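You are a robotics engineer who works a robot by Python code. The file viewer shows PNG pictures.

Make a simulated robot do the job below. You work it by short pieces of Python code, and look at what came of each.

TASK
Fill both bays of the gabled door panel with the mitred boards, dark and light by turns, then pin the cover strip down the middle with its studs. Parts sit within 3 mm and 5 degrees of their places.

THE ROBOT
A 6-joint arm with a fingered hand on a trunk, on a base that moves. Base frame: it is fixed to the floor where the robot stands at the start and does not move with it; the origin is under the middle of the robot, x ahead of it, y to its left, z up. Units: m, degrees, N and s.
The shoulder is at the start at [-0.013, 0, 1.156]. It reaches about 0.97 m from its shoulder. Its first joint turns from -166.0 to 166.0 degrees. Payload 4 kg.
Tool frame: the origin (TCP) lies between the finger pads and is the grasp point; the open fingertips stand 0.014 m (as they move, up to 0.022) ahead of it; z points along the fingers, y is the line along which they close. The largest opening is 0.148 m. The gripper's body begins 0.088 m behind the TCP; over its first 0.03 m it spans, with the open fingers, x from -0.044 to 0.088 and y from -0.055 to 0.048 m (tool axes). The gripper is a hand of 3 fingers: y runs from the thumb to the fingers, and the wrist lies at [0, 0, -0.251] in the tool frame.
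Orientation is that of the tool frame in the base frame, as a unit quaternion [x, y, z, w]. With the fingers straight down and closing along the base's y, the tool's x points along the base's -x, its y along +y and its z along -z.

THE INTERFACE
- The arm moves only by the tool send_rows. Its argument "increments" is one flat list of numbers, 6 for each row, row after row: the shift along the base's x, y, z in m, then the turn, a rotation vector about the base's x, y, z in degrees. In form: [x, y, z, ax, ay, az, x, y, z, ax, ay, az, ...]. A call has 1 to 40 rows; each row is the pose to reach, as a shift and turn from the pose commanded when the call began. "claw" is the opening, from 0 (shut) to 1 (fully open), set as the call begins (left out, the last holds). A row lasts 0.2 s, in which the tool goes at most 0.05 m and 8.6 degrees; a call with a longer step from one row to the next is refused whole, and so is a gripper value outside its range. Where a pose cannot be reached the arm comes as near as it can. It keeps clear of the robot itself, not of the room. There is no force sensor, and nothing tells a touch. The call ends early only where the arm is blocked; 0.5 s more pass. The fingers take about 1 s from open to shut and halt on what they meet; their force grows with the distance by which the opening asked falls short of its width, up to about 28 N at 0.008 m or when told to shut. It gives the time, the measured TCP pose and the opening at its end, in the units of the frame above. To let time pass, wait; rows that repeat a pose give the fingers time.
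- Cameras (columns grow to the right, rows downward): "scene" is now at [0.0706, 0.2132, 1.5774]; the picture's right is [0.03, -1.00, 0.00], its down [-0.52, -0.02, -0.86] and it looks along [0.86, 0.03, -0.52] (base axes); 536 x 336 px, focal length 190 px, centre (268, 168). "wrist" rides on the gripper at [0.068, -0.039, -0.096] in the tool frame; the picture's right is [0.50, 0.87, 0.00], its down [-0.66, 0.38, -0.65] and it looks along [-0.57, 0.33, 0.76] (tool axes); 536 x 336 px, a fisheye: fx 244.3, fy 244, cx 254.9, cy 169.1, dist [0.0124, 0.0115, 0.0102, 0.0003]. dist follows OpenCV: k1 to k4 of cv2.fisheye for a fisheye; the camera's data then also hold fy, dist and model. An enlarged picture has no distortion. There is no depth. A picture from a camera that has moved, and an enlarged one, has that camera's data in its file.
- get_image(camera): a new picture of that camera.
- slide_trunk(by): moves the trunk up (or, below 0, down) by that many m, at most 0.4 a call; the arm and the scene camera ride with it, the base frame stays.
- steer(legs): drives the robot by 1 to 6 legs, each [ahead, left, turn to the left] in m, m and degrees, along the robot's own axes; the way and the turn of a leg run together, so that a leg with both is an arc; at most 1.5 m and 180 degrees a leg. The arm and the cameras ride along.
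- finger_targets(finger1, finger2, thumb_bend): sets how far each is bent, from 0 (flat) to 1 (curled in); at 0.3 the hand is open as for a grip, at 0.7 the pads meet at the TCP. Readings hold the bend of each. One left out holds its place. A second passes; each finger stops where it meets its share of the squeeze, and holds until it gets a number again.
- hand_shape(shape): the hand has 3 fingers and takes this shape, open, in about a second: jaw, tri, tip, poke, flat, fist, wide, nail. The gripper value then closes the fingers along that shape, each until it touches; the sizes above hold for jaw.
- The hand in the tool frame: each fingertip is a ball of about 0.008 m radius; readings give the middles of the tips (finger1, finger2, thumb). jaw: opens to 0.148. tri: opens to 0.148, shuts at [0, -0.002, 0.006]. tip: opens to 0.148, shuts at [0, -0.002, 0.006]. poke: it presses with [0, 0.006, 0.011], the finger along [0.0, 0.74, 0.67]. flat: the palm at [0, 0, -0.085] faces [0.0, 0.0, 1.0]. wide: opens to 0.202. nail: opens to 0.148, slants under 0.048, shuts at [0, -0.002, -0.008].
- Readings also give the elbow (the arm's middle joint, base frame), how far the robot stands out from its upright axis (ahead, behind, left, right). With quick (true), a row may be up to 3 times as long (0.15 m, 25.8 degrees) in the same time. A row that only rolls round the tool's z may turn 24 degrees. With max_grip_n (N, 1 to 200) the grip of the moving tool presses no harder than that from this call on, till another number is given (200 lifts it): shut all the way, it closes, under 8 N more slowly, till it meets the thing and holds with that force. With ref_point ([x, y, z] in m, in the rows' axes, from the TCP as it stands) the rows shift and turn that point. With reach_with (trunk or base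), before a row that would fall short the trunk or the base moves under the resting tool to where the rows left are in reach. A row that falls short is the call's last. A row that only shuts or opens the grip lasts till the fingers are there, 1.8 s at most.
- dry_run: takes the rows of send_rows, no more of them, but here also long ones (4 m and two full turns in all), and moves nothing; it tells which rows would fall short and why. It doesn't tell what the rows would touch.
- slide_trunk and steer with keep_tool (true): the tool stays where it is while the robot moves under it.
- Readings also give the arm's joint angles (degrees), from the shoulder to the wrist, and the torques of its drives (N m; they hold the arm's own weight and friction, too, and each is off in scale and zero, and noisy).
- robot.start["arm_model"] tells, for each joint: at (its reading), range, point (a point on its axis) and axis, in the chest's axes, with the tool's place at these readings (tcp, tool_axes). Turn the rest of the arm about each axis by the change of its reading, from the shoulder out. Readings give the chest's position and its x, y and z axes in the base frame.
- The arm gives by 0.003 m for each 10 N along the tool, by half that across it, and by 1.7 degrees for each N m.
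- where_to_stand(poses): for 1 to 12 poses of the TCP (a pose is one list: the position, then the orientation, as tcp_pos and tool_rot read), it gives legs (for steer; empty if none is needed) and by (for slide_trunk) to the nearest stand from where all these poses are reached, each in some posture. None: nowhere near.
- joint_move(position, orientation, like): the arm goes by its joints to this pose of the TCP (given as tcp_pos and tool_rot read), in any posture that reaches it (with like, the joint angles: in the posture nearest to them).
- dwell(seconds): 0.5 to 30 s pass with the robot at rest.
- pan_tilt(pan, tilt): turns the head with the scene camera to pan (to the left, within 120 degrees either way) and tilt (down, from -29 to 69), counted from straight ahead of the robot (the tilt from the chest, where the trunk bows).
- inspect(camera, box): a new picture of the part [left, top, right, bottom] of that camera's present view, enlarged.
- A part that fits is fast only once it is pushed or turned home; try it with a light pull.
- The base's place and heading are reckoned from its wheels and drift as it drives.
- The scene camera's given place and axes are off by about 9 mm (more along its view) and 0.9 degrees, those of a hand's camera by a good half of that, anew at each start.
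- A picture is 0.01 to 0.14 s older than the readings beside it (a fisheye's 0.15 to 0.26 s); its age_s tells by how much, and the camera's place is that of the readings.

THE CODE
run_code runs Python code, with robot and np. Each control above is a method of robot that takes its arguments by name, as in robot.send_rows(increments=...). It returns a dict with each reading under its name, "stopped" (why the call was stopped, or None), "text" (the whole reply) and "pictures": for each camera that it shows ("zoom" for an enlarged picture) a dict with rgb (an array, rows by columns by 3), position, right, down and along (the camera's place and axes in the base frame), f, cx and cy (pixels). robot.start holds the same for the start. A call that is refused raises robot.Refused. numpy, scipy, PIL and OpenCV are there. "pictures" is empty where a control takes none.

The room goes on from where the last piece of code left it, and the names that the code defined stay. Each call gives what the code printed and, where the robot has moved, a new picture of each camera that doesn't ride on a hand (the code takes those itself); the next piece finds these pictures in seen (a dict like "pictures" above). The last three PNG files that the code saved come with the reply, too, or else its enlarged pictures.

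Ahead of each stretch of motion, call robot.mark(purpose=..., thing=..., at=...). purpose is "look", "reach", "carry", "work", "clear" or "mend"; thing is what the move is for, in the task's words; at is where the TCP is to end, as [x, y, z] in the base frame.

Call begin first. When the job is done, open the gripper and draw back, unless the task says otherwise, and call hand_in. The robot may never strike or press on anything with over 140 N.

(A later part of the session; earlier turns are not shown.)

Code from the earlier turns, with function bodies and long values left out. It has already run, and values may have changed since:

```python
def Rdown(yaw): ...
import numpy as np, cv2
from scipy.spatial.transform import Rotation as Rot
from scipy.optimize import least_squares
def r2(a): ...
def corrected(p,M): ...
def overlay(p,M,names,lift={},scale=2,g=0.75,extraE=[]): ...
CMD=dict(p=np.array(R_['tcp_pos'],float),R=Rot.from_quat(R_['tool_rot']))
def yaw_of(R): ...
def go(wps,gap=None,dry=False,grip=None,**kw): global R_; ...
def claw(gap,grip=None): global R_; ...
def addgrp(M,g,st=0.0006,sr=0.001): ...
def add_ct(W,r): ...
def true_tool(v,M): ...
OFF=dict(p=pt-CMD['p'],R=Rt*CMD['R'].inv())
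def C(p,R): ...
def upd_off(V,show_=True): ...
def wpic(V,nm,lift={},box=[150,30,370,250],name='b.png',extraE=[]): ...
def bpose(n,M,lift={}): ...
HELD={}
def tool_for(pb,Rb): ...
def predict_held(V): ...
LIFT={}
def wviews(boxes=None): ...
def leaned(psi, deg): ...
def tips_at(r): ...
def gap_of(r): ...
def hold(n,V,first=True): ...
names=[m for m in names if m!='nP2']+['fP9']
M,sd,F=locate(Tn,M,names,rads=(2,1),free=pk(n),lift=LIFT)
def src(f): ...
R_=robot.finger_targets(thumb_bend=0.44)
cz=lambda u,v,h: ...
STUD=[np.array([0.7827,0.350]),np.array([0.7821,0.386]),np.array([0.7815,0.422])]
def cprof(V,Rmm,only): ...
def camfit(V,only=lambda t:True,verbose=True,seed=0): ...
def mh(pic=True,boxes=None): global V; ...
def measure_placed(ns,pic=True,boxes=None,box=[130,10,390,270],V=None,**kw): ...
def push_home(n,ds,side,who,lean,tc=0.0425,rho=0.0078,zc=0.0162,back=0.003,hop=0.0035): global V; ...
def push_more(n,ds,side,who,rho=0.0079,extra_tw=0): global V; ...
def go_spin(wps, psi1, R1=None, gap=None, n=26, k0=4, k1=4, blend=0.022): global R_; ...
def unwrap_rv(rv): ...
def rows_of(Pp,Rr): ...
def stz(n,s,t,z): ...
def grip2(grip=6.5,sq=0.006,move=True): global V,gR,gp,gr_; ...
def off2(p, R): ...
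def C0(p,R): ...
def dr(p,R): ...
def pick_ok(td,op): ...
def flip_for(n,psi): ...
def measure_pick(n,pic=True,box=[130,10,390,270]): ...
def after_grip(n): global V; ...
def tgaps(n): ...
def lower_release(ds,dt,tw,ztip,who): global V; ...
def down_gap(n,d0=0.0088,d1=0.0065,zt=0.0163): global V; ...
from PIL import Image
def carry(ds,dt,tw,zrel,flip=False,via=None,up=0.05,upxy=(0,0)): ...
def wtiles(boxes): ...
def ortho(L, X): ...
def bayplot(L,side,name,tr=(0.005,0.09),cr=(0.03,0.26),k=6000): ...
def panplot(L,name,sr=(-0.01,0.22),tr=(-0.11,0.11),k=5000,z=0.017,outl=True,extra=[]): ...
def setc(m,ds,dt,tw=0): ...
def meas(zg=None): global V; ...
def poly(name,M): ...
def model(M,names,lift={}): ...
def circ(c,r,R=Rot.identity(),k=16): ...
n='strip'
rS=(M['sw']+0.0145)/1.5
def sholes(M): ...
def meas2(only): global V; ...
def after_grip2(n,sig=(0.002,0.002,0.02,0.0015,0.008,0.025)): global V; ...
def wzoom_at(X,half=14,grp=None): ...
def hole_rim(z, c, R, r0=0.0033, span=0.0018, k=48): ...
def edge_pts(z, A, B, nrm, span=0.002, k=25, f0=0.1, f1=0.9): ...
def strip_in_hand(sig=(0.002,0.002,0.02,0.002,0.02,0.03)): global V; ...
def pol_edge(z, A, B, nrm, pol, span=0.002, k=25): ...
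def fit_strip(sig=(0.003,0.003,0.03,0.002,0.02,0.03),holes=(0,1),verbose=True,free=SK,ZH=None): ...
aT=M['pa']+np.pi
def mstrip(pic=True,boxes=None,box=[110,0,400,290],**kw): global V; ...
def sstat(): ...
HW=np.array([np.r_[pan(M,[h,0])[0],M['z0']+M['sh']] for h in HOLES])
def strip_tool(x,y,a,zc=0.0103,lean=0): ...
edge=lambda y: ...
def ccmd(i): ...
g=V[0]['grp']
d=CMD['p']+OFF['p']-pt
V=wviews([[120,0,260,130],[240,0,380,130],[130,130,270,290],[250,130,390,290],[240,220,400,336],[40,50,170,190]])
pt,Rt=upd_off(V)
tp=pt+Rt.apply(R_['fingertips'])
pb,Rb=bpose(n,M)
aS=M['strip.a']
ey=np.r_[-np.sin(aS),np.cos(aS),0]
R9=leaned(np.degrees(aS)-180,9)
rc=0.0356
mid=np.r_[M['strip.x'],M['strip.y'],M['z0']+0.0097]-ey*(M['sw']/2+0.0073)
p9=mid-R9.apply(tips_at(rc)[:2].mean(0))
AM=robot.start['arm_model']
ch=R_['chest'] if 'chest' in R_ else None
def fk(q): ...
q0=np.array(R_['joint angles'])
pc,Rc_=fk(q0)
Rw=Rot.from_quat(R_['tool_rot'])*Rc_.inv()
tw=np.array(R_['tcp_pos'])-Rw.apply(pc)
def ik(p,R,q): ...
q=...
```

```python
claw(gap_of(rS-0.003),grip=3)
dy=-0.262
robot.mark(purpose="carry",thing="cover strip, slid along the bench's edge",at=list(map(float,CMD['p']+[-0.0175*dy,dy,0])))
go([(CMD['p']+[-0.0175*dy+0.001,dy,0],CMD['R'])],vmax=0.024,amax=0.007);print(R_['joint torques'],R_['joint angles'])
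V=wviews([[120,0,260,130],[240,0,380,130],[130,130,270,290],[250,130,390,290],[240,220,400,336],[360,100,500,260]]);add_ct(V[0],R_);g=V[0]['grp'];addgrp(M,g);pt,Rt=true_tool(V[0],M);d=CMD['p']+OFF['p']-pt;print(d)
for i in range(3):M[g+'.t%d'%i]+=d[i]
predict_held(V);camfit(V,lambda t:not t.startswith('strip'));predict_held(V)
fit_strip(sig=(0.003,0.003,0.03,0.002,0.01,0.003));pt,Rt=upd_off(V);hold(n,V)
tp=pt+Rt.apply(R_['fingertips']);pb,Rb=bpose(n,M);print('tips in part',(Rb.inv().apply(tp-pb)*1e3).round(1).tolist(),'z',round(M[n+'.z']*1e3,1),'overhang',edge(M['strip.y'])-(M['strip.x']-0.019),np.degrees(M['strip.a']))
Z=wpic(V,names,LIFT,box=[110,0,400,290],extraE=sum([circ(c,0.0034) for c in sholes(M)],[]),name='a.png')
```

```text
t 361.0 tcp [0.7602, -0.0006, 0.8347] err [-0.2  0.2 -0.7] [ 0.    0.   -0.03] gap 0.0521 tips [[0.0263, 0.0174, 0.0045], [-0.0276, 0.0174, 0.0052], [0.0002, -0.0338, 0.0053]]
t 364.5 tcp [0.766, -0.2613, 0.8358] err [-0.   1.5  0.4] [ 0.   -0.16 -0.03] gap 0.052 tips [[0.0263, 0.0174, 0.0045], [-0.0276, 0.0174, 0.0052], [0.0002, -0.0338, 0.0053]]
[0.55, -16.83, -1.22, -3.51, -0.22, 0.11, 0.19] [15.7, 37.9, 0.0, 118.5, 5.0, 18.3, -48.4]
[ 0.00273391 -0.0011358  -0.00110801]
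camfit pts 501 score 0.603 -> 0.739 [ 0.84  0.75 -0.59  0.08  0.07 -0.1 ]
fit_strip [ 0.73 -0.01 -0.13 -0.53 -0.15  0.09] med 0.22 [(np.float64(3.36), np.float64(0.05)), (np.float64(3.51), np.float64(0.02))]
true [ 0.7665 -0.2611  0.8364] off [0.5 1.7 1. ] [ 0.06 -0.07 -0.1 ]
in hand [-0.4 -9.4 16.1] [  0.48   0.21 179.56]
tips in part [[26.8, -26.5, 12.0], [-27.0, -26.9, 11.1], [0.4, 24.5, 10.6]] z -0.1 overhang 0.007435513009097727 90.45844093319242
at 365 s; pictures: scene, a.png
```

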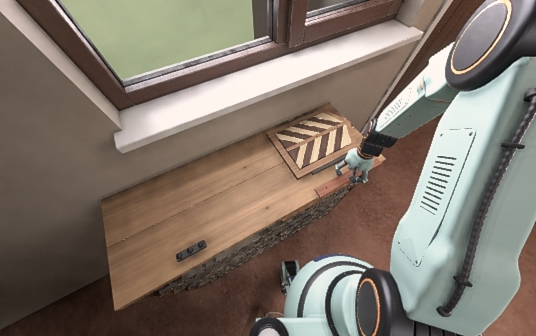

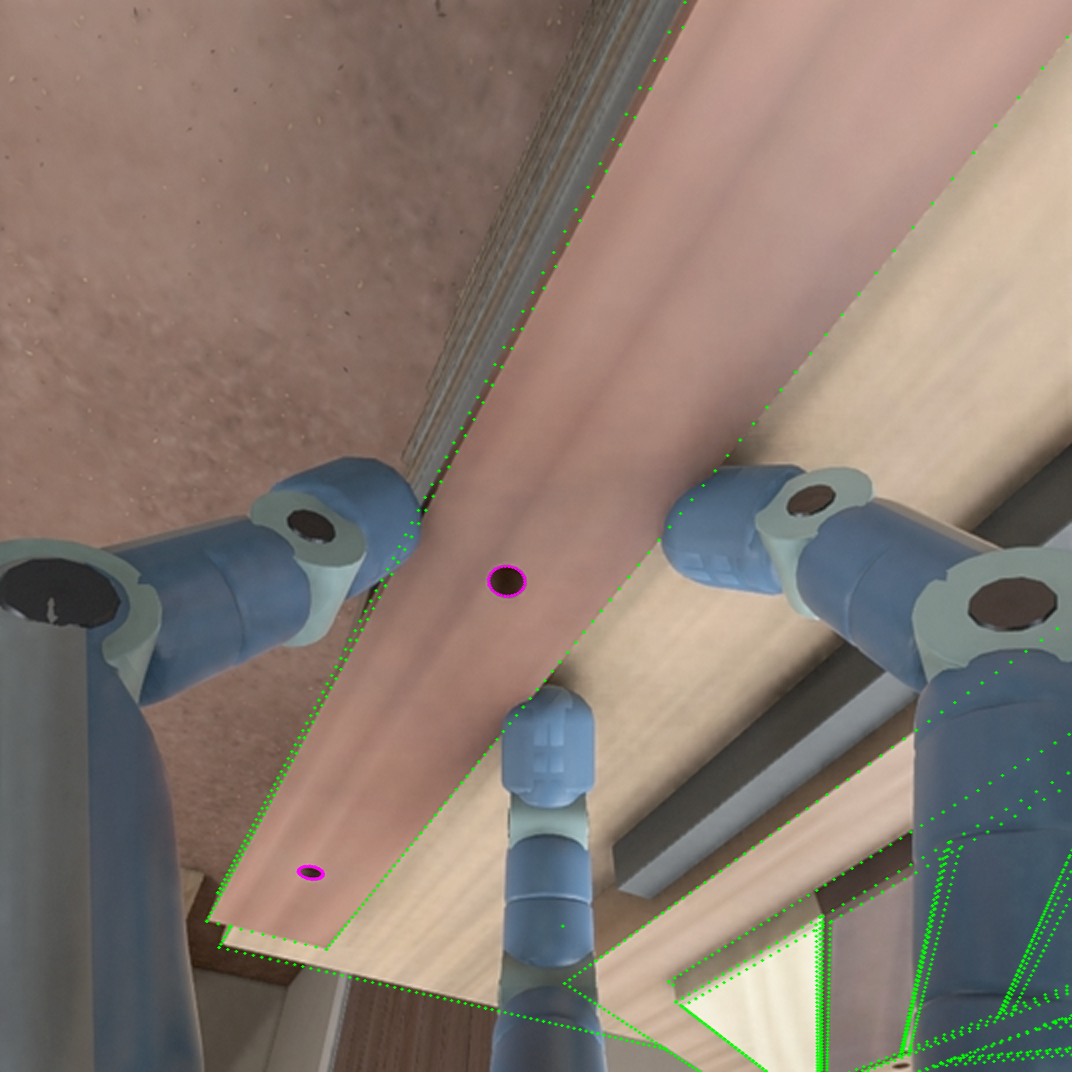

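```python
for k_ in('.z','.gx','.gy'):M['strip'+k_]=0.
aS=M['strip.a'];ey=np.r_[-np.sin(aS),np.cos(aS),0];R9=leaned(np.degrees(aS)-180,8.5);rc=0.0356
mid=np.r_[M['strip.x'],M['strip.y'],M['z0']+0.0096]-ey*(M['sw']/2+0.0073);p9=mid-R9.apply(tips_at(rc)[:2].mean(0))
print(p9,((p9+R9.apply(tips_at(0.04)))-[M['strip.x'],M['strip.y'],M['z0']]).round(4))
pc9,Rc9=C(p9,R9)
from scipy.spatial.transform import Slerp
Rm=Slerp([0,1],Rot.concatenate([CMD['R'],Rc9]))(0.6)
w=[((CMD['p']+pc9)/2+[0,0,0.0012],Rm),(pc9,Rc9)];go(w,dry=True,vmax=0.003,amax=0.002,rmax=1.6,blend=0.001)
robot.mark(purpose="reach",thing="cover strip",at=list(map(float,p9)))
claw(gap_of(0.0405))
go(w,vmax=0.003,amax=0.002,rmax=1.6,blend=0.001);print(R_['joint torques'],R_['joint angles'])
V=wviews([[120,0,260,130],[240,0,380,130],[130,130,270,290],[250,130,390,290],[240,220,400,336],[360,100,500,260]]);add_ct(V[0],R_);g=V[0]['grp'];addgrp(M,g);pt,Rt=true_tool(V[0],M);d=CMD['p']+OFF['p']-pt
for i in range(3):M[g+'.t%d'%i]+=d[i]
camfit(V,lambda t:not t.startswith('strip'))
fit_strip(sig=(0.003,0.003,0.03,0.002,0.003,0.003));pt,Rt=upd_off(V)
tp=pt+Rt.apply(R_['fingertips']);pb,Rb=bpose(n,M);print('tips in part',(Rb.inv().apply(tp-pb)*1e3).round(1).tolist(),'z',round(M[n+'.z']*1e3,1),'overhang',edge(M['strip.y'])-(M['strip.x']-0.019),np.degrees(M['strip.a']))
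Z=wpic(V,names,LIFT,box=[110,0,400,290],extraE=sum([circ(c,0.0034) for c in sholes(M)],[]),name='a.png')
```

```text
[ 0.76503605 -0.26157977  0.83303416] [[ 0.0283  0.0349  0.0099]
 [ 0.0288 -0.0344  0.0099]
 [-0.0308 -0.0002  0.0011]]
7 rows ok
t 365.7 tcp [0.766, -0.2613, 0.8361] err [-0.   1.5  0.7] [ 0.   -0.16 -0.03] gap 0.0648 tips [[0.0352, 0.021, 0.0059], [-0.0358, 0.0209, 0.0061], [0.0007, -0.0419, 0.0058]]
t 367.6 tcp [0.7653, -0.2608, 0.8332] err [0.8 2.5 1.1] [-0.06  0.08  0.  ] gap 0.0649 tips [[0.0345, 0.0199, 0.0058], [-0.0354, 0.0202, 0.0064], [0.0007, -0.0419, 0.0058]]
[0.72, -16.48, -1.29, -2.7, -0.09, 0.04, 0.1] [19.1, 37.3, 0.0, 123.4, 43.3, 11.2, -89.0]
camfit pts 571 score 0.558 -> 0.75 [ 0.92 -0.39 -1.35  0.02 -0.04 -0.02]
fit_strip [ 1.13 -1.59  0.14 -2.   -0.05 -0.09] med 0.18 [(np.float64(3.34), np.float64(0.05)), (np.float64(3.5), np.float64(0.02))]
true [ 0.7663 -0.263   0.8322] off [1.8 0.3 0.1] [-0.08 -0.01 -0.01]
tips in part [[34.6, -28.6, 11.0], [-35.3, -28.9, 10.5], [0.9, 32.6, 1.9]] z -2.0 overhang 0.006336684040334939 90.60180993584405
at 368 s; pictures: scene, a.png
```

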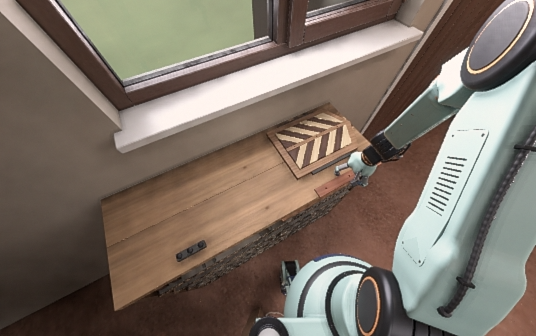

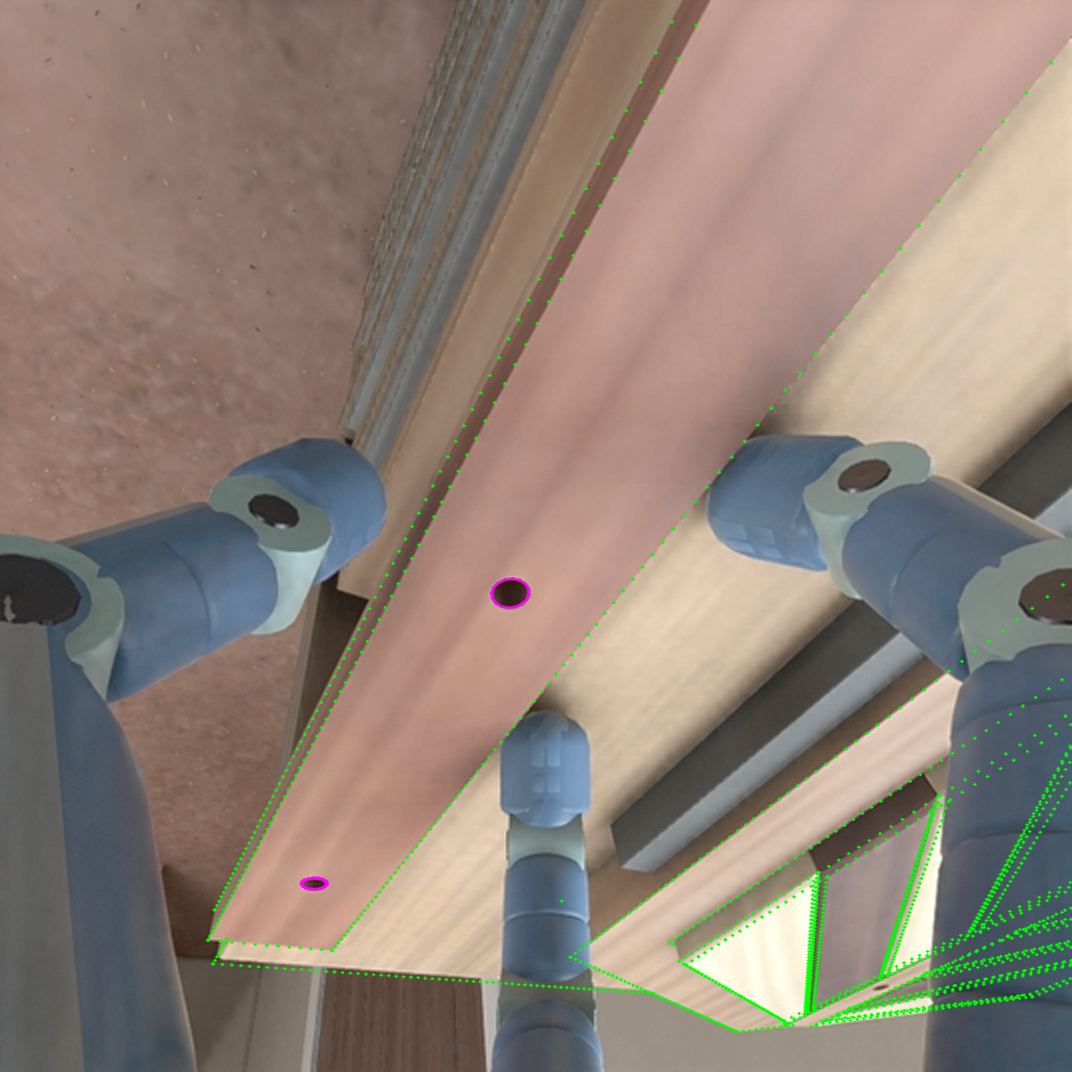

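```python
OFF['p'][2]+=0.002;M['strip.z']=0
go([(CMD['p']-[0,0,0.0016],CMD['R'])],gap=gap_of(rc-0.0065),grip=6,vmax=0.0006,amax=0.001);print(R_['joint torques'])
claw(gap_of(rc-0.0065),grip=6);print(R_['joint torques'])
def sih(sig=(0.002,0.002,0.02,0.002,0.02,0.01)):
    global V
    V=wviews();add_ct(V[0],R_);g=V[0]['grp'];addgrp(M,g);pt,Rt=true_tool(V[0],M);d=CMD['p']+OFF['p']-pt
    for i in range(3):M[g+'.t%d'%i]+=d[i]
    if HELD.get('live'):predict_held(V)
    fit_strip(sig=sig)
    pt,Rt=true_tool(V[0],M);tp=pt+Rt.apply(R_['fingertips']);pb,Rb=bpose(n,M);print('tips in part',(Rb.inv().apply(tp-pb)*1e3).round(1).tolist(),'z',round(M[n+'.z']*1e3,1),'slopes',np.degrees([M['strip.gx'],M['strip.gy']]).round(2))
    hold(n,V,False);Z=wpic(V,names,LIFT,box=[110,0,400,290],extraE=sum([circ(c,0.0034) for c in sholes(M)],[]),name='a.png')
OFF['p'][2]+=0.0006
sih()
```

```text
t 369.0 tcp [0.7632, -0.2627, 0.8327] err [-1.3  0.6  2.2] [-0.14  0.16 -0.01] gap 0.05 tips [[0.0239, 0.0162, 0.005], [-0.0245, 0.0164, 0.0041], [-0.0002, -0.0344, 0.0055]]
[1.12, -15.42, -1.41, -2.59, -0.17, -0.08, 0.15]
t 369.4 tcp [0.7631, -0.2628, 0.8326] err [-1.4  0.5  2.1] [-0.14  0.16 -0.01] gap 0.05 tips [[0.0232, 0.0159, 0.0038], [-0.0245, 0.0164, 0.0041], [-0.0002, -0.0344, 0.0055]]
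[-0.09, -14.55, -1.55, -3.56, -0.13, -0.03, 0.11]
fit_strip [-0.14  0.11 -0.05  0.86  2.76  0.04] med 0.22 [(np.float64(3.36), np.float64(0.06)), (np.float64(3.51), np.float64(0.04))]
tips in part [[23.2, -24.9, 9.3], [-24.5, -25.4, 9.1], [-0.2, 25.0, 2.8]] z 0.9 slopes [ 2.71 -0.05]
in hand [-0.  -9.8 10.7] [ 5.49e+00 -1.70e-01  1.80e+02]
at 369 s; pictures: scene, a.png
```

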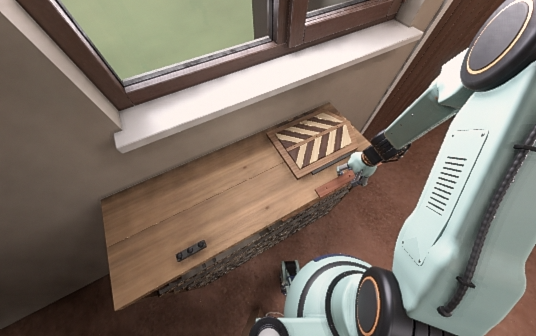

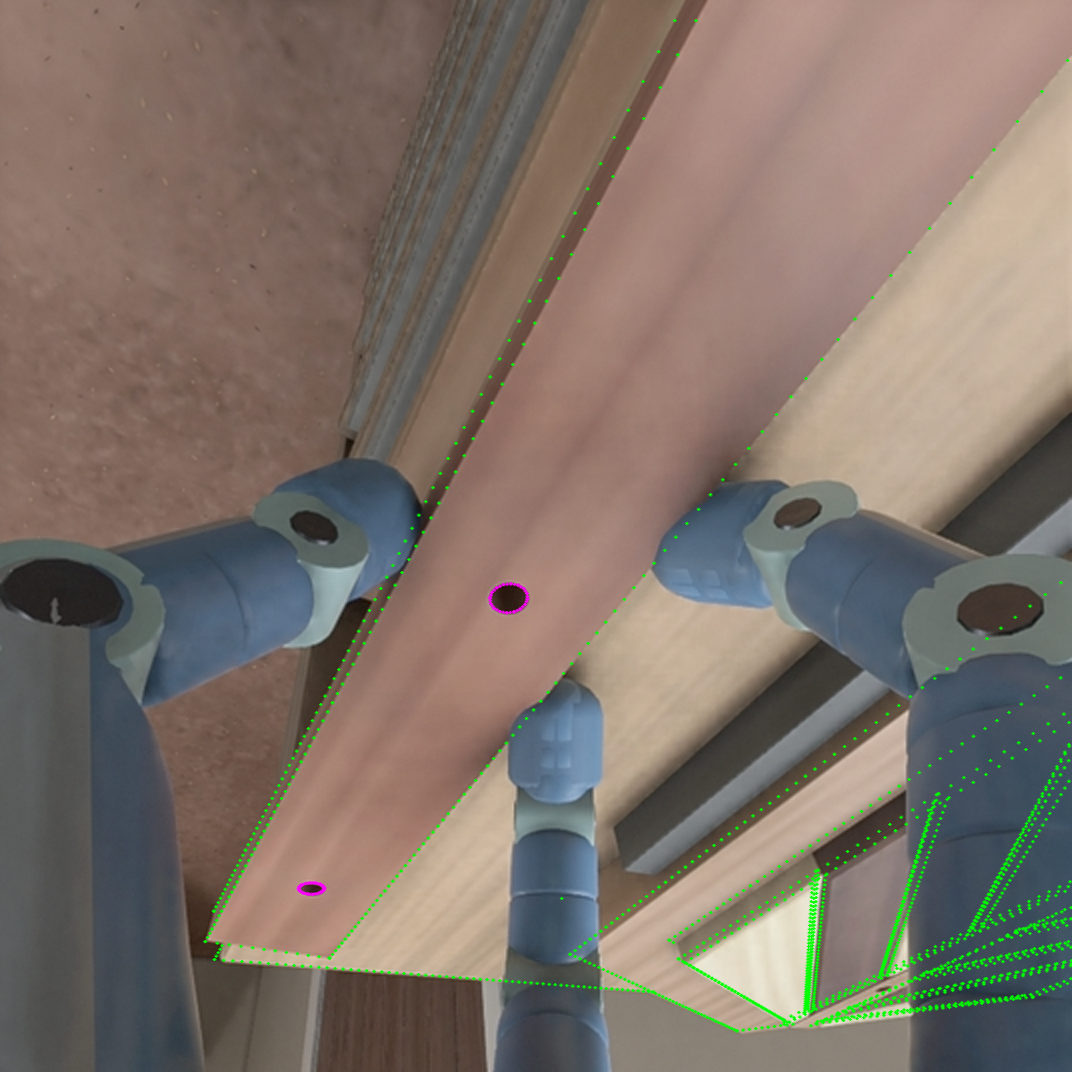

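```python
hold(n,V);HELD['live']=True
Rb_=Rot.from_euler('z',aT)*Rot.from_euler('x',6.3,degrees=True)
ph,Rh=tool_for(HW[1]+[0,0,0.0035],Rb_);print(ph,yaw_of(Rh),((ph+Rh.apply(R_['fingertips']))[:,2]-HW[1][2]).round(4),Rh.apply([0,0,1]))
p0=CMD['p'].copy();R0=CMD['R'];Rm=Slerp([0,1],Rot.concatenate([R0,Rh]))
w=[(p0+[0.004,0,0.012],R0),(p0+[0.025,0.001,0.052],Rm(0.1)),C0(ph+[-0.03,0,0.016],Rm(0.85)),C0(ph+[0,0,0.006],Rh)]
go(w,dry=True,vmax=0.04,amax=0.012,blend=0.016)
robot.mark(purpose="carry",thing="cover strip",at=list(map(float,ph)))
go(w,vmax=0.04,amax=0.012,blend=0.016)
mstrip();pt,Rt=true_tool(V[0],M);tp=pt+Rt.apply(R_['fingertips']);pb,Rb=bpose(n,M);print('tips in part',(Rb.inv().apply(tp-pb)*1e3).round(1).tolist())
```

```text
in hand [-0.  -9.8 10.7] [ 5.49e+00 -1.70e-01  1.80e+02]
[ 0.98506296 -0.24864083  0.86153599] -88.99443352078097 [0.01   0.0098 0.009 ] [-0.0140747  -0.00327781 -0.99989557]
10 rows ok
t 371.8 tcp [0.9845, -0.2481, 0.8657] err [-0.3  1.2 -0.2] [-0.23 -0.08 -0.36] gap 0.0492 tips [[0.0232, 0.0159, 0.0038], [-0.0227, 0.0158, 0.0042], [-0.0002, -0.0344, 0.0055]]
camfit pts 716 score 0.502 -> 0.797 [ 0.04 -0.8   0.65  0.1   0.07 -0.04]
fit_strip [-0.07 -0.29  0.05 -0.79  2.1  -0.1 ] med 0.24 [(np.float64(3.36), np.float64(0.04)), (np.float64(3.47), np.float64(0.02))]
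true [ 0.9859 -0.2483  0.8666] off [1.2 1.  0.7] [ 0.05 -0.07 -0.31]
in hand [-0.3 -9.9 11.5] [ 3.3700e+00 -5.0000e-02 -1.7995e+02]
holes off (s,t) mm: foot [-0.06  1.99] mid [-0.06  1.47] gable [-0.07  0.95] | underside over stile [7.6 7.8 7.9] roll -4.11
tips over stile [15.1 14.8 14.1]
tips in part [[23.5, -25.3, 9.2], [-22.4, -25.2, 8.8], [0.1, 24.9, 4.5]]
at 372 s; pictures: scene, b.png
```

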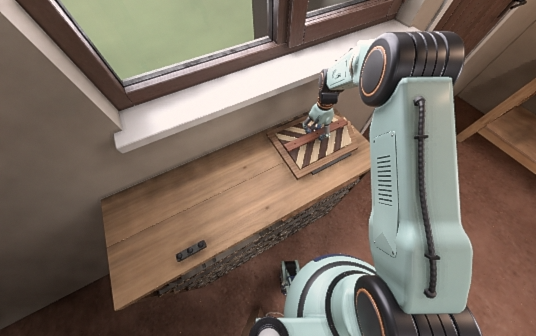

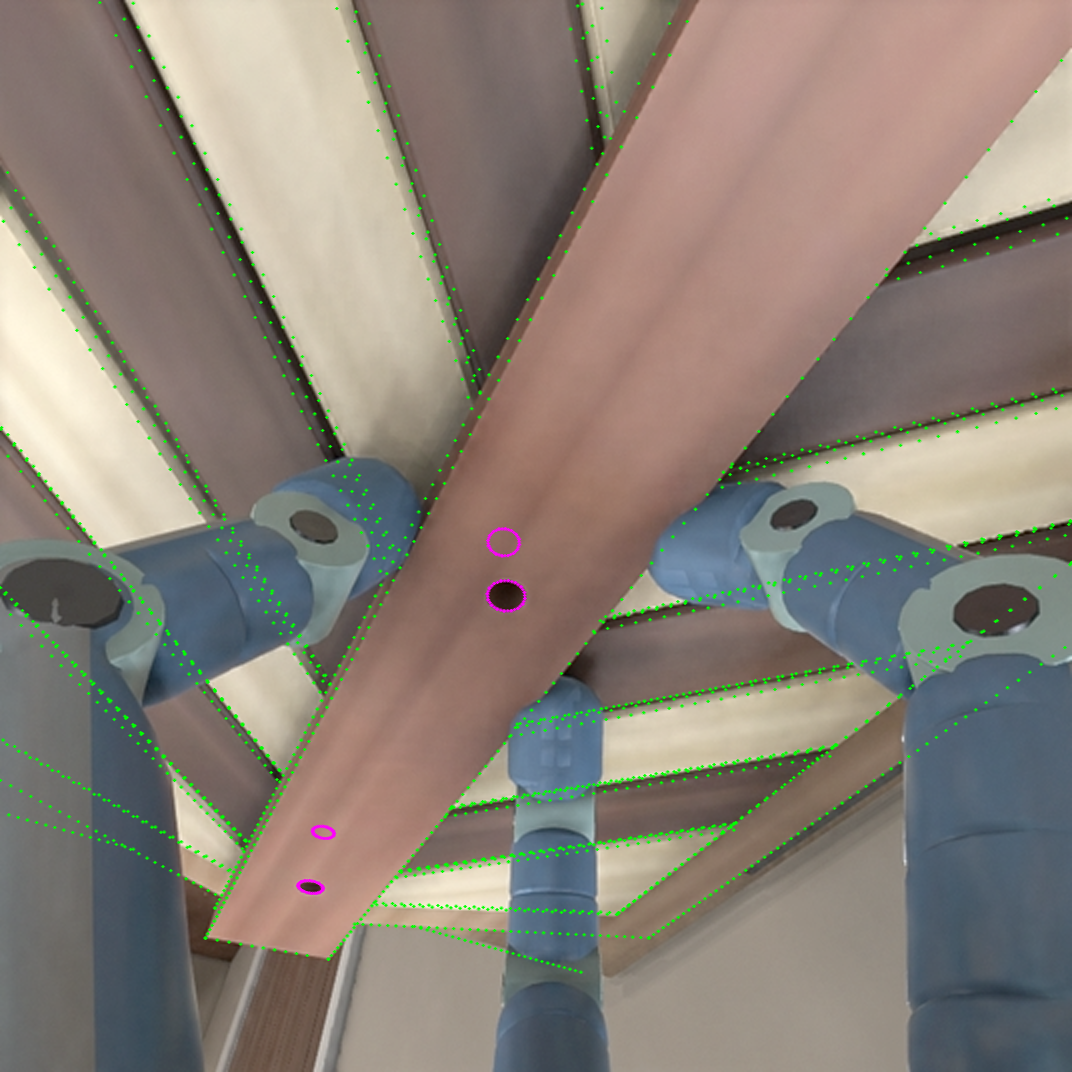

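```python
Rz=Rot.from_euler('z',0.27,degrees=True)
go([(CMD['p']+[-0.0008,0,-0.0046],Rz*CMD['R'])],vmax=0.004,amax=0.004);print(R_['joint torques'])
mstrip(pic=False)
claw(gap_of(0.0365));print(R_['joint torques'])
def mlaid(pic=True,box=[110,0,400,290],holes=(0,1)):
    global V
    V=wviews();add_ct(V[0],R_);g=V[0]['grp'];addgrp(M,g,0.0008,0.0012);pt,Rt=true_tool(V[0],M);d=CMD['p']+OFF['p']-pt
    for i in range(3):M[g+'.t%d'%i]+=d[i]
    M['strip.z']=M['sh'];M['strip.gx']=M['strip.gy']=0.
    camfit(V,lambda t:not t.startswith('strip'));fit_strip(sig=(0.003,0.003,0.03,0.002,0.01,0.003),holes=holes)
    pt,Rt=upd_off(V);d=sstat();tp=pt+Rt.apply(R_['fingertips']);pb,Rb=bpose('strip',M);print('tips in part',(Rb.inv().apply(tp-pb)*1e3).round(1).tolist())
    if pic: wpic(V,names,LIFT,box=box,extraE=sum([circ(c,0.0034) for c in sholes(M)],[]))
    return d
d=mlaid()
```

```text
t 372.7 tcp [0.9849, -0.2484, 0.8632] err [0.9 0.9 1.9] [-0.06 -0.24  0.02] gap 0.0492 tips [[0.0232, 0.0159, 0.0038], [-0.0227, 0.0158, 0.0042], [-0.0002, -0.0344, 0.0055]]
[0.0, -22.04, -1.54, -6.55, -0.05, 0.11, 0.07]
camfit pts 716 score 0.436 -> 0.8 [ 1.38  0.61  1.15  0.15  0.05 -0.02]
fit_strip [ 0.04 -0.07 -0.   -0.09  0.16 -0.02] med 0.27 [(np.float64(3.36), np.float64(0.04)), (np.float64(3.47), np.float64(0.02))]
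true [ 0.9866 -0.2486  0.8631] off [2.6 0.8 1.8] [-0.01 -0.25 -0.07]
in hand [-0.4 -9.8 11.6] [ 3.2100e+00 -3.0000e-02 -1.7995e+02]
holes off (s,t) mm: foot [0.33 1.64] mid [0.33 2.14] gable [0.33 2.64] | underside over stile [3.8 4.2 4.5] roll -3.76
tips over stile [11.6 11.4 10.5]
t 373.8 tcp [0.9848, -0.2483, 0.8635] err [0.8 1.  2.2] [-0.06 -0.24  0.02] gap 0.0568 tips [[0.03, 0.0177, 0.0048], [-0.0294, 0.0177, 0.0052], [-0.0003, -0.0374, 0.0056]]
[-0.02, -22.21, -1.13, -5.7, -0.09, 0.21, 0.13]
camfit pts 730 score 0.549 -> 0.804 [ 0.99 -0.35  0.84  0.15  0.05 -0.03]
fit_strip [-0.22 -0.87  0.05 -0.17 -0.05 -0.01] med 0.32 [(np.float64(3.36), np.float64(0.04)), (np.float64(3.47), np.float64(0.01))]
true [ 0.986  -0.2494  0.8631] off [ 2.1 -0.1  1.8] [-0.   -0.25 -0.08]
holes off (s,t) mm: foot [1.22 0.7 ] mid [1.22 1.3 ] gable [1.22 1.89] | underside over stile [-0.2 -0.2 -0.2] roll -0.05
tips in part [[30.4, -27.3, 10.8], [-29.0, -27.2, 10.5], [0.1, 27.8, 10.5]]
at 374 s; pictures: scene, b.png
```

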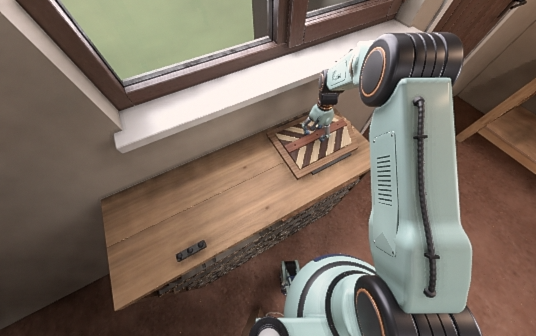

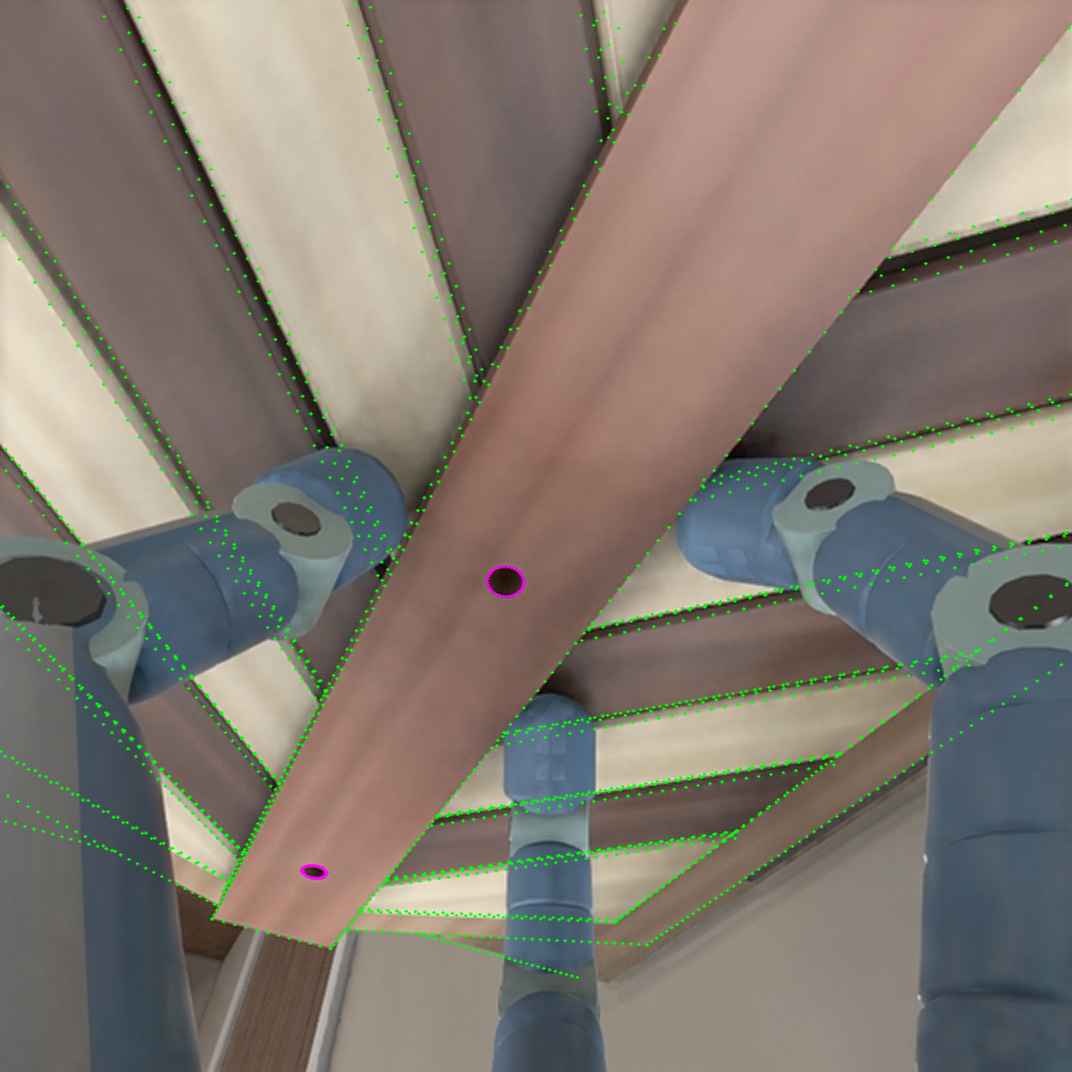

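```python
robot.mark(purpose="work",thing="cover strip, lined up with the stile's holes",at=list(map(float,CMD['p']+OFF['p']+[-0.0013,0.0012,0])))
claw(gap_of(rS-0.0025),grip=3)
d=mlaid(pic=False)
def nudge(d,dz=0,gain=1.):
    pt,Rt=true_tool(V[0],M);da=(d[2,1]-d[0,1])/0.2305;Rz=Rot.from_euler('z',-da*gain);c=sholes(M)[1]
    mv=-np.r_[r2(M['pa'])@d[1],0]*gain+(Rz.apply(pt-c)-(pt-c))+[0,0,dz];print('move',(mv*1e3).round(2),round(np.degrees(-da),2))
    go([(CMD['p']+mv,Rz*CMD['R'])],vmax=0.001,amax=0.001)
    M['strip.x'],M['strip.y']=HW[1][:2];M['strip.a']=aT
nudge(d,0.0003);d=mlaid(pic=False)
```

```text
t 374.7 tcp [0.9847, -0.2482, 0.8634] err [0.7 1.1 2.1] [-0.06 -0.24  0.02] gap 0.053 tips [[0.0278, 0.0172, 0.0052], [-0.0281, 0.0177, 0.0058], [0.0002, -0.034, 0.0053]]
camfit pts 728 score 0.731 -> 0.807 [ 1.05 -0.36  0.76  0.17  0.03 -0.02]
fit_strip [-0.05 -0.03  0.03 -0.19 -0.05 -0.01] med 0.2 [(np.float64(3.36), np.float64(0.04)), (np.float64(3.47), np.float64(0.02))]
true [ 0.9861 -0.2494  0.863 ] off [ 2.2 -0.1  1.7] [ 0.01 -0.25 -0.07]
holes off (s,t) mm: foot [1.26 0.59] mid [1.25 1.25] gable [1.25 1.9 ] | underside over stile [-0.2 -0.2 -0.2] roll -0.05
tips in part [[28.2, -27.0, 10.3], [-27.7, -27.3, 9.9], [0.7, 24.3, 10.7]]
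move [-1.26  1.18  0.3 ] -0.33
t 375.8 tcp [0.9838, -0.2473, 0.8633] err [1.1 0.9 1.7] [-0.14 -0.32  0.35] gap 0.0524 tips [[0.0269, 0.0174, 0.005], [-0.0281, 0.0177, 0.0058], [0.0008, -0.0343, 0.0045]]
camfit pts 739 score 0.543 -> 0.806 [ 0.5  -0.86  0.96  0.16 -0.01 -0.03]
fit_strip [ 0.09  0.3   0.14 -0.11 -0.15 -0.02] med 0.25 [(np.float64(3.35), np.float64(0.04)), (np.float64(3.48), np.float64(0.02))]
true [ 0.9846 -0.2477  0.8631] off [1.9 0.4 1.5] [-0.02 -0.2   0.28]
holes off (s,t) mm: foot [-0.3  -0.16] mid [-0.3   0.12] gable [-0.3   0.41] | underside over stile [-0.1 -0.1 -0.1] roll -0.15
tips in part [[27.5, -26.7, 10.6], [-27.5, -27.1, 9.9], [1.4, 25.0, 11.6]]
at 376 s; pictures: scene, 2142_zoom.png, 2144_zoom.png, 2145_zoom.png
```

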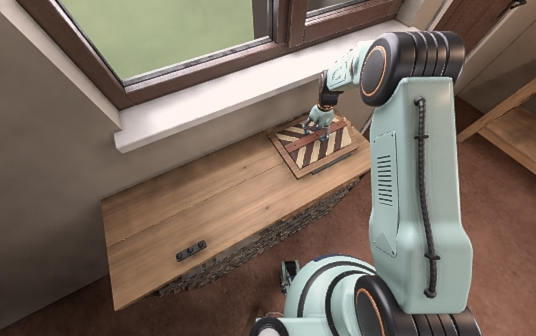

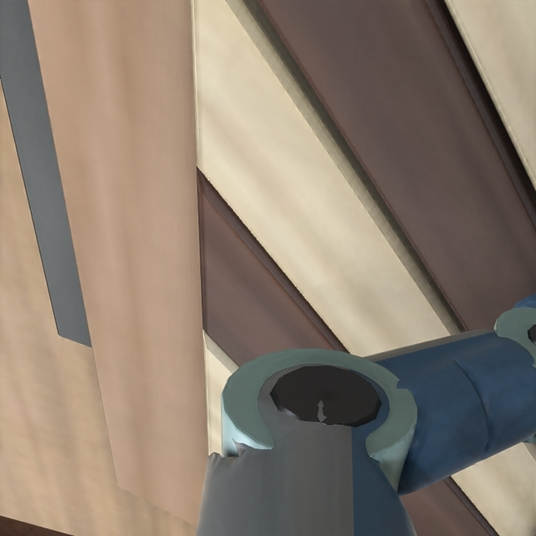

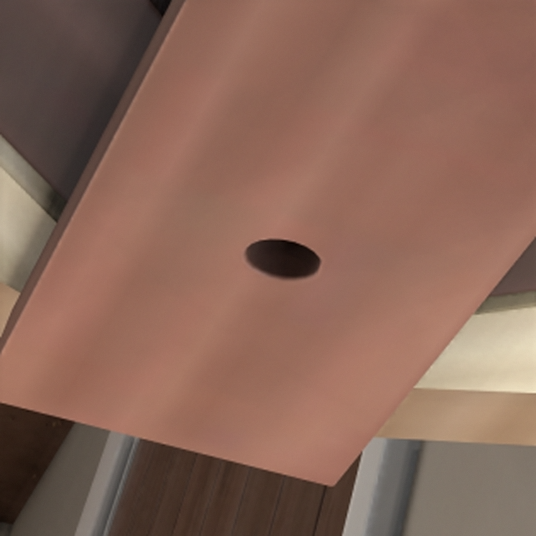

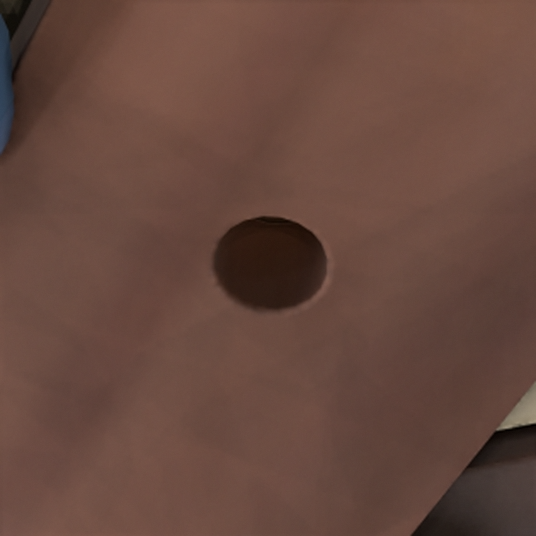

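```python
robot.mark(purpose="clear",thing="cover strip",at=[0.998,-0.172,0.915])
claw(gap_of(0.040));d=mlaid(pic=False);HELD.clear()
go([(CMD['p']+[0,0,0.022],CMD['R']),C0(np.array([0.998,-0.172,0.915]),Rdown(-89))],vmax=0.035,amax=0.014,blend=0.015)
V=wviews([[120,0,260,130],[240,0,380,130],[360,20,500,170],[130,100,270,240],[250,100,390,240],[40,30,170,170]]);add_ct(V[0],R_);camfit(V,lambda t:not t.startswith('strip'));pt,Rt=upd_off(V)
fit_strip(sig=(0.003,0.003,0.03,0.001,0.003,0.003),holes=(2,));sstat()
z=wzoom_at(sholes(M)[2],12)[0];o,_=corrected(z,M);print(o-HW[0])
c,r,e=hole_rim(z,sholes(M)[2],Rot.identity(),r0=0.0034);print(c-HW[0],r)
Image.fromarray(overlay(z,M,[],LIFT,g=0.5,extraE=circ(HW[0],0.0031)+circ(c,r))).save('a.png');Image.fromarray((255*(z['rgb']/255.)**0.5).astype(np.uint8)).resize((1072,1072),Image.BICUBIC).save('b.png')
Z=wpic(V,names,LIFT,box=[90,0,420,230],extraE=sum([circ(c,0.0034) for c in sholes(M)],[]),name='c.png')
```

```text
t 376.8 tcp [0.9836, -0.2474, 0.8634] err [0.9 0.8 1.8] [-0.06 -0.24  0.35] gap 0.0631 tips [[0.0318, 0.0196, 0.0058], [-0.0327, 0.0198, 0.0066], [0.0004, -0.0386, 0.0061]]
camfit pts 741 score 0.56 -> 0.791 [ 0.1  -0.69  1.07  0.15  0.01 -0.12]
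fit_strip [-0.79  0.11  0.01  0.03 -0.14 -0.04] med 0.22 [(np.float64(3.35), np.float64(0.04)), (np.float64(3.47), np.float64(0.02))]
true [ 0.9839 -0.2478  0.8633] off [1.2 0.4 1.7] [-0.02 -0.14  0.18]
holes off (s,t) mm: foot [-0.43 -0.98] mid [-0.43 -0.67] gable [-0.43 -0.36] | underside over stile [-0.   0.   0.1] roll -0.14
tips in part [[32.3, -29.0, 9.8], [-32.2, -29.2, 9.1], [0.9, 29.2, 10.1]]
t 378.5 tcp [0.9973, -0.1725, 0.9144] err [-0.1  0.3  1. ] [-0.    0.32 -0.35] gap 0.0653 tips [[0.0348, 0.0199, 0.006], [-0.0348, 0.0196, 0.006], [0.0002, -0.0401, 0.0056]]
camfit pts 1068 score 0.47 -> 0.822 [ 1.56 -0.48  1.19  0.01  0.11 -0.16]
true [ 0.9993 -0.1733  0.9149] off [ 1.9 -0.5  1.5] [ 0.03  0.36 -0.35]
fit_strip [0.03 0.36 0.07 0.15 0.01 0.02] med 0.13 [(np.float64(3.46), np.float64(0.02))]
holes off (s,t) mm: foot [-0.78 -1.08] mid [-0.79 -0.64] gable [-0.79 -0.19] | underside over stile [0.1 0.2 0.2] roll -0.13
[-0.01359883  0.02363887  0.16238841]
[-0.00111136  0.00076109  0.00959142] 0.0034490771144306985
at 378 s; pictures: scene, a.png, b.png, c.png
```

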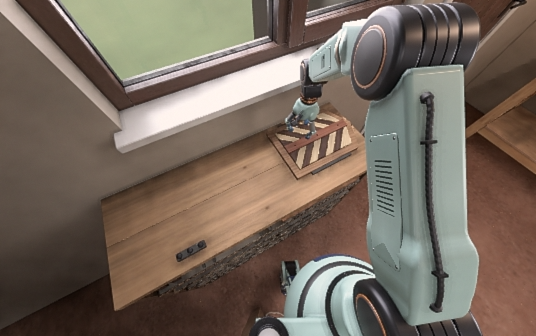

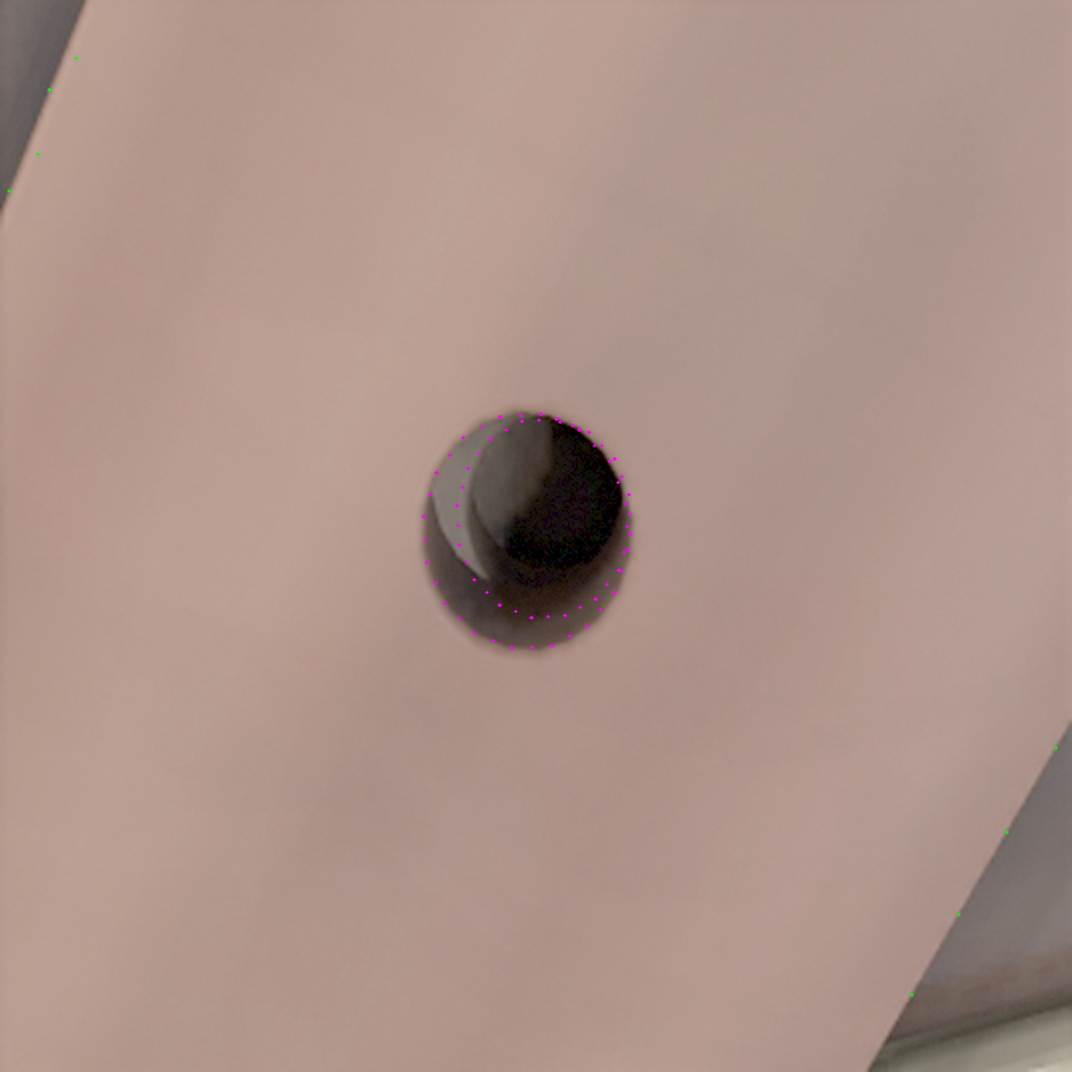

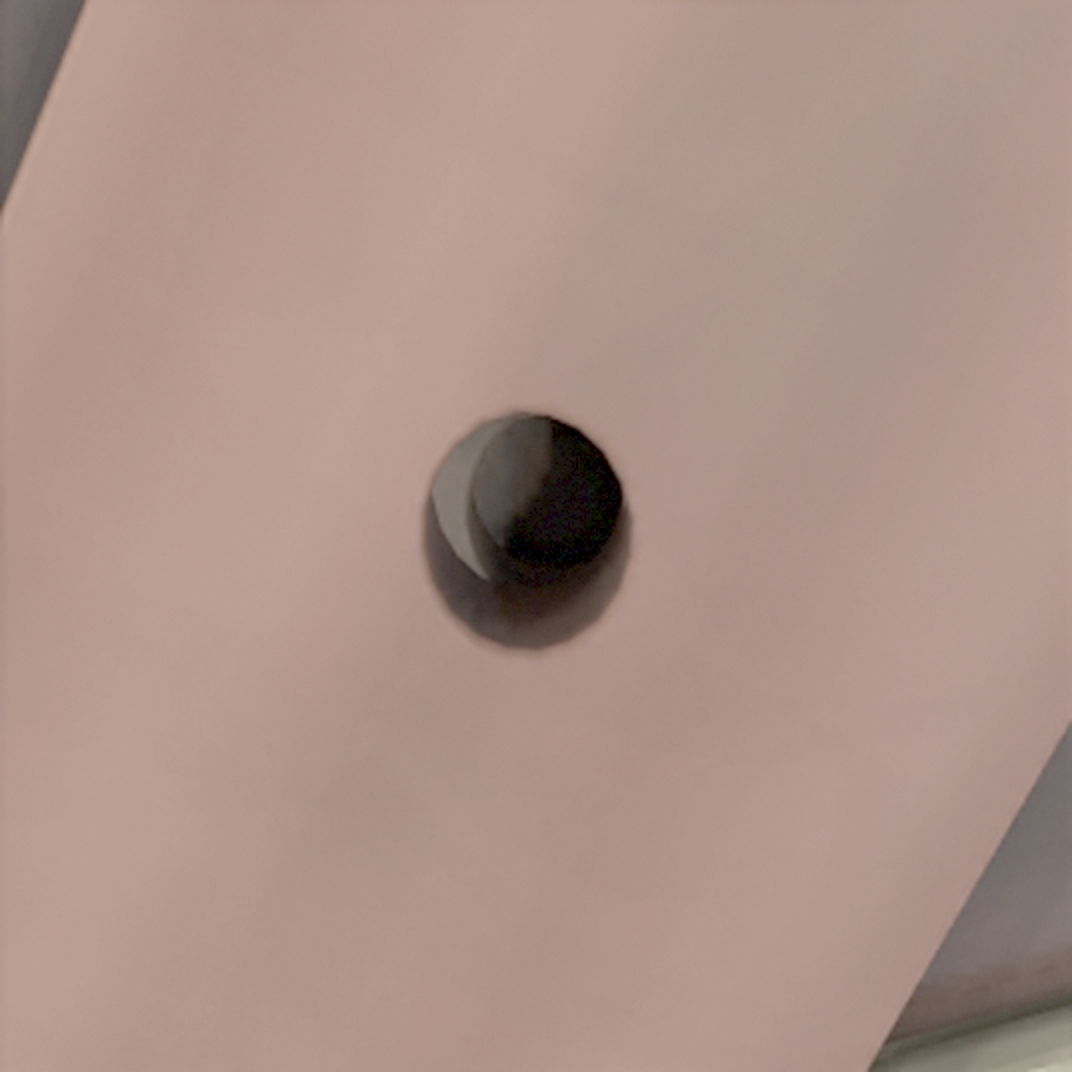

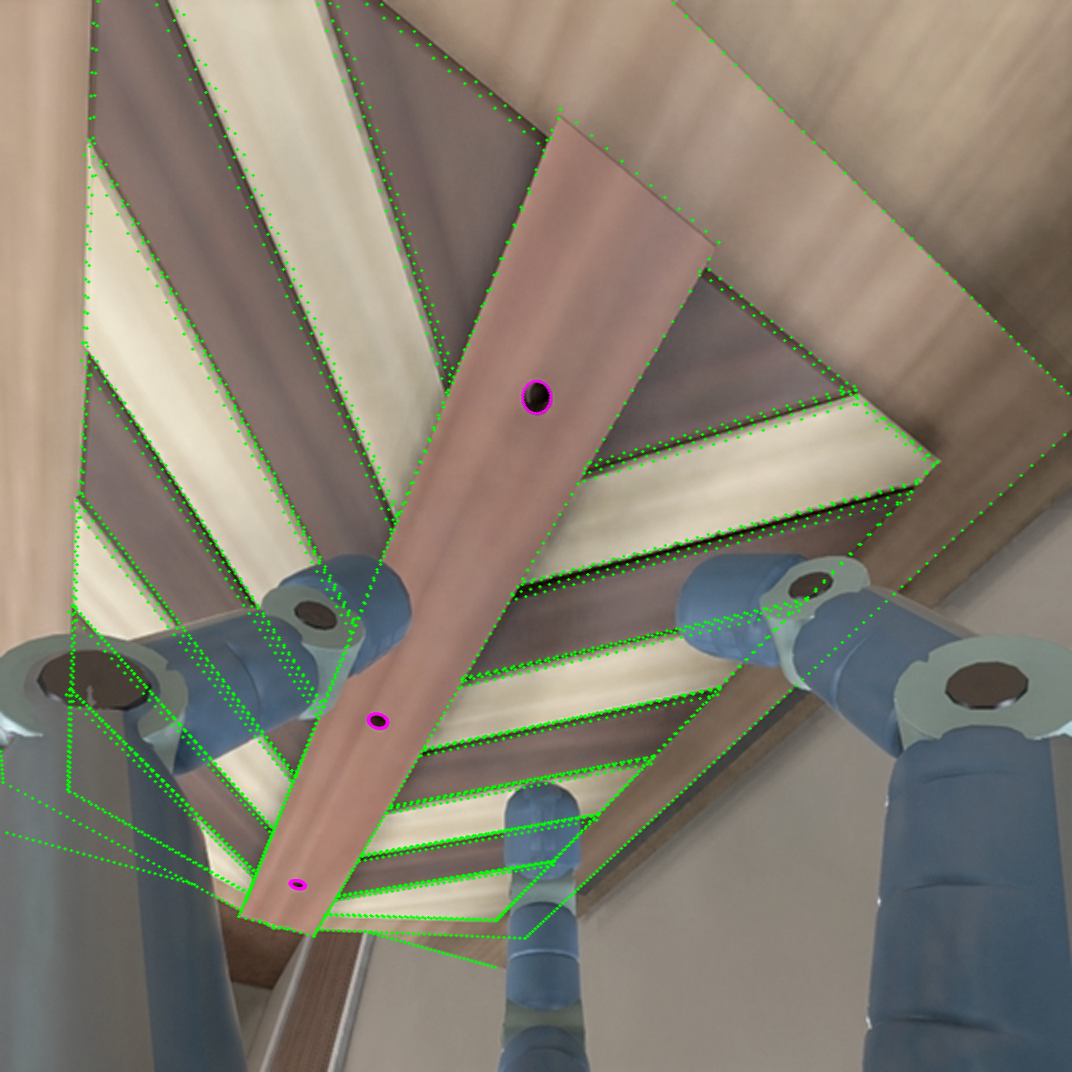

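```python
M['sl']=0.315;HOFF=sstat();ZHOLD=0.0175
rP=0.0163;R1=Rdown(-119);s1=np.r_[STUD[0],M['z0']+ZHOLD+0.0078+0.0058]
robot.mark(purpose="reach",thing="first stud",at=list(map(float,s1)))
go([C0(s1+[0.004,-0.01,0.05],R1),C0(s1+[0,0,0.016],R1)],gap=gap_of(0.0235),vmax=0.042,amax=0.014,blend=0.02);print(R_['joint angles'],R_['joint torques'])
V=wviews();add_ct(V[0],R_);g=V[0]['grp'];addgrp(M,g,0.0015,0.0015);pt,Rt=true_tool(V[0],M);d=s1+[0,0,0.016]-pt
for i in range(3):M[g+'.t%d'%i]+=d[i]*0.6
def boxE(x0,x1,y0,y1,z0_,z1_,a=np.radians(1)):
    c=np.array([(x0+x1)/2,(y0+y1)/2]);Q=np.array([[-1,-1],[1,-1],[1,1],[-1,1]])*[(x1-x0)/2,(y1-y0)/2]@r2(a).T+c;E=[]
    for i in range(4):
        j=(i+1)%4;E+=[(np.r_[Q[i],z1_],np.r_[Q[j],z1_],'x'),(np.r_[Q[i],z0_],np.r_[Q[j],z0_],'x')]
    return E
ex_=sum([circ(np.r_[s_,M['z0']+ZHOLD+0.009],0.009)+circ(np.r_[s_,M['z0']+ZHOLD+0.0155],0.0018) for s_ in STUD],[])+boxE(0.7701,0.7941,0.338,0.434,M['z0'],M['z0']+ZHOLD)
Z=wpic(V,names,LIFT,box=[160,0,350,210],extraE=ex_,name='a.png')
Zs=wzoom_at(np.r_[STUD[0],M['z0']+0.026],30)[0];Image.fromarray((255*(Zs['rgb']/255.)**0.6).astype(np.uint8)).resize((1072,1072),Image.BICUBIC).save('b.png')
```

```text
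holes off (s,t) mm: foot [-0.78 -1.08] mid [-0.79 -0.64] gable [-0.79 -0.19] | underside over stile [0.1 0.2 0.2] roll -0.13
t 382.3 tcp [0.7784, 0.3508, 0.8661] err [-1.1  1.8  0.3] [-0.12  0.2   0.08] gap 0.0305 tips [[0.0203, 0.012, 0.0059], [-0.0207, 0.0115, 0.0063], [-0.0001, -0.0244, 0.0054]]
[-71.1, 39.5, 0.0, 113.1, -11.5, 26.3, 83.3] [-1.44, -17.55, -1.38, -3.9, -0.01, 0.05, 0.08]
at 382 s; pictures: scene, a.png, b.png
```

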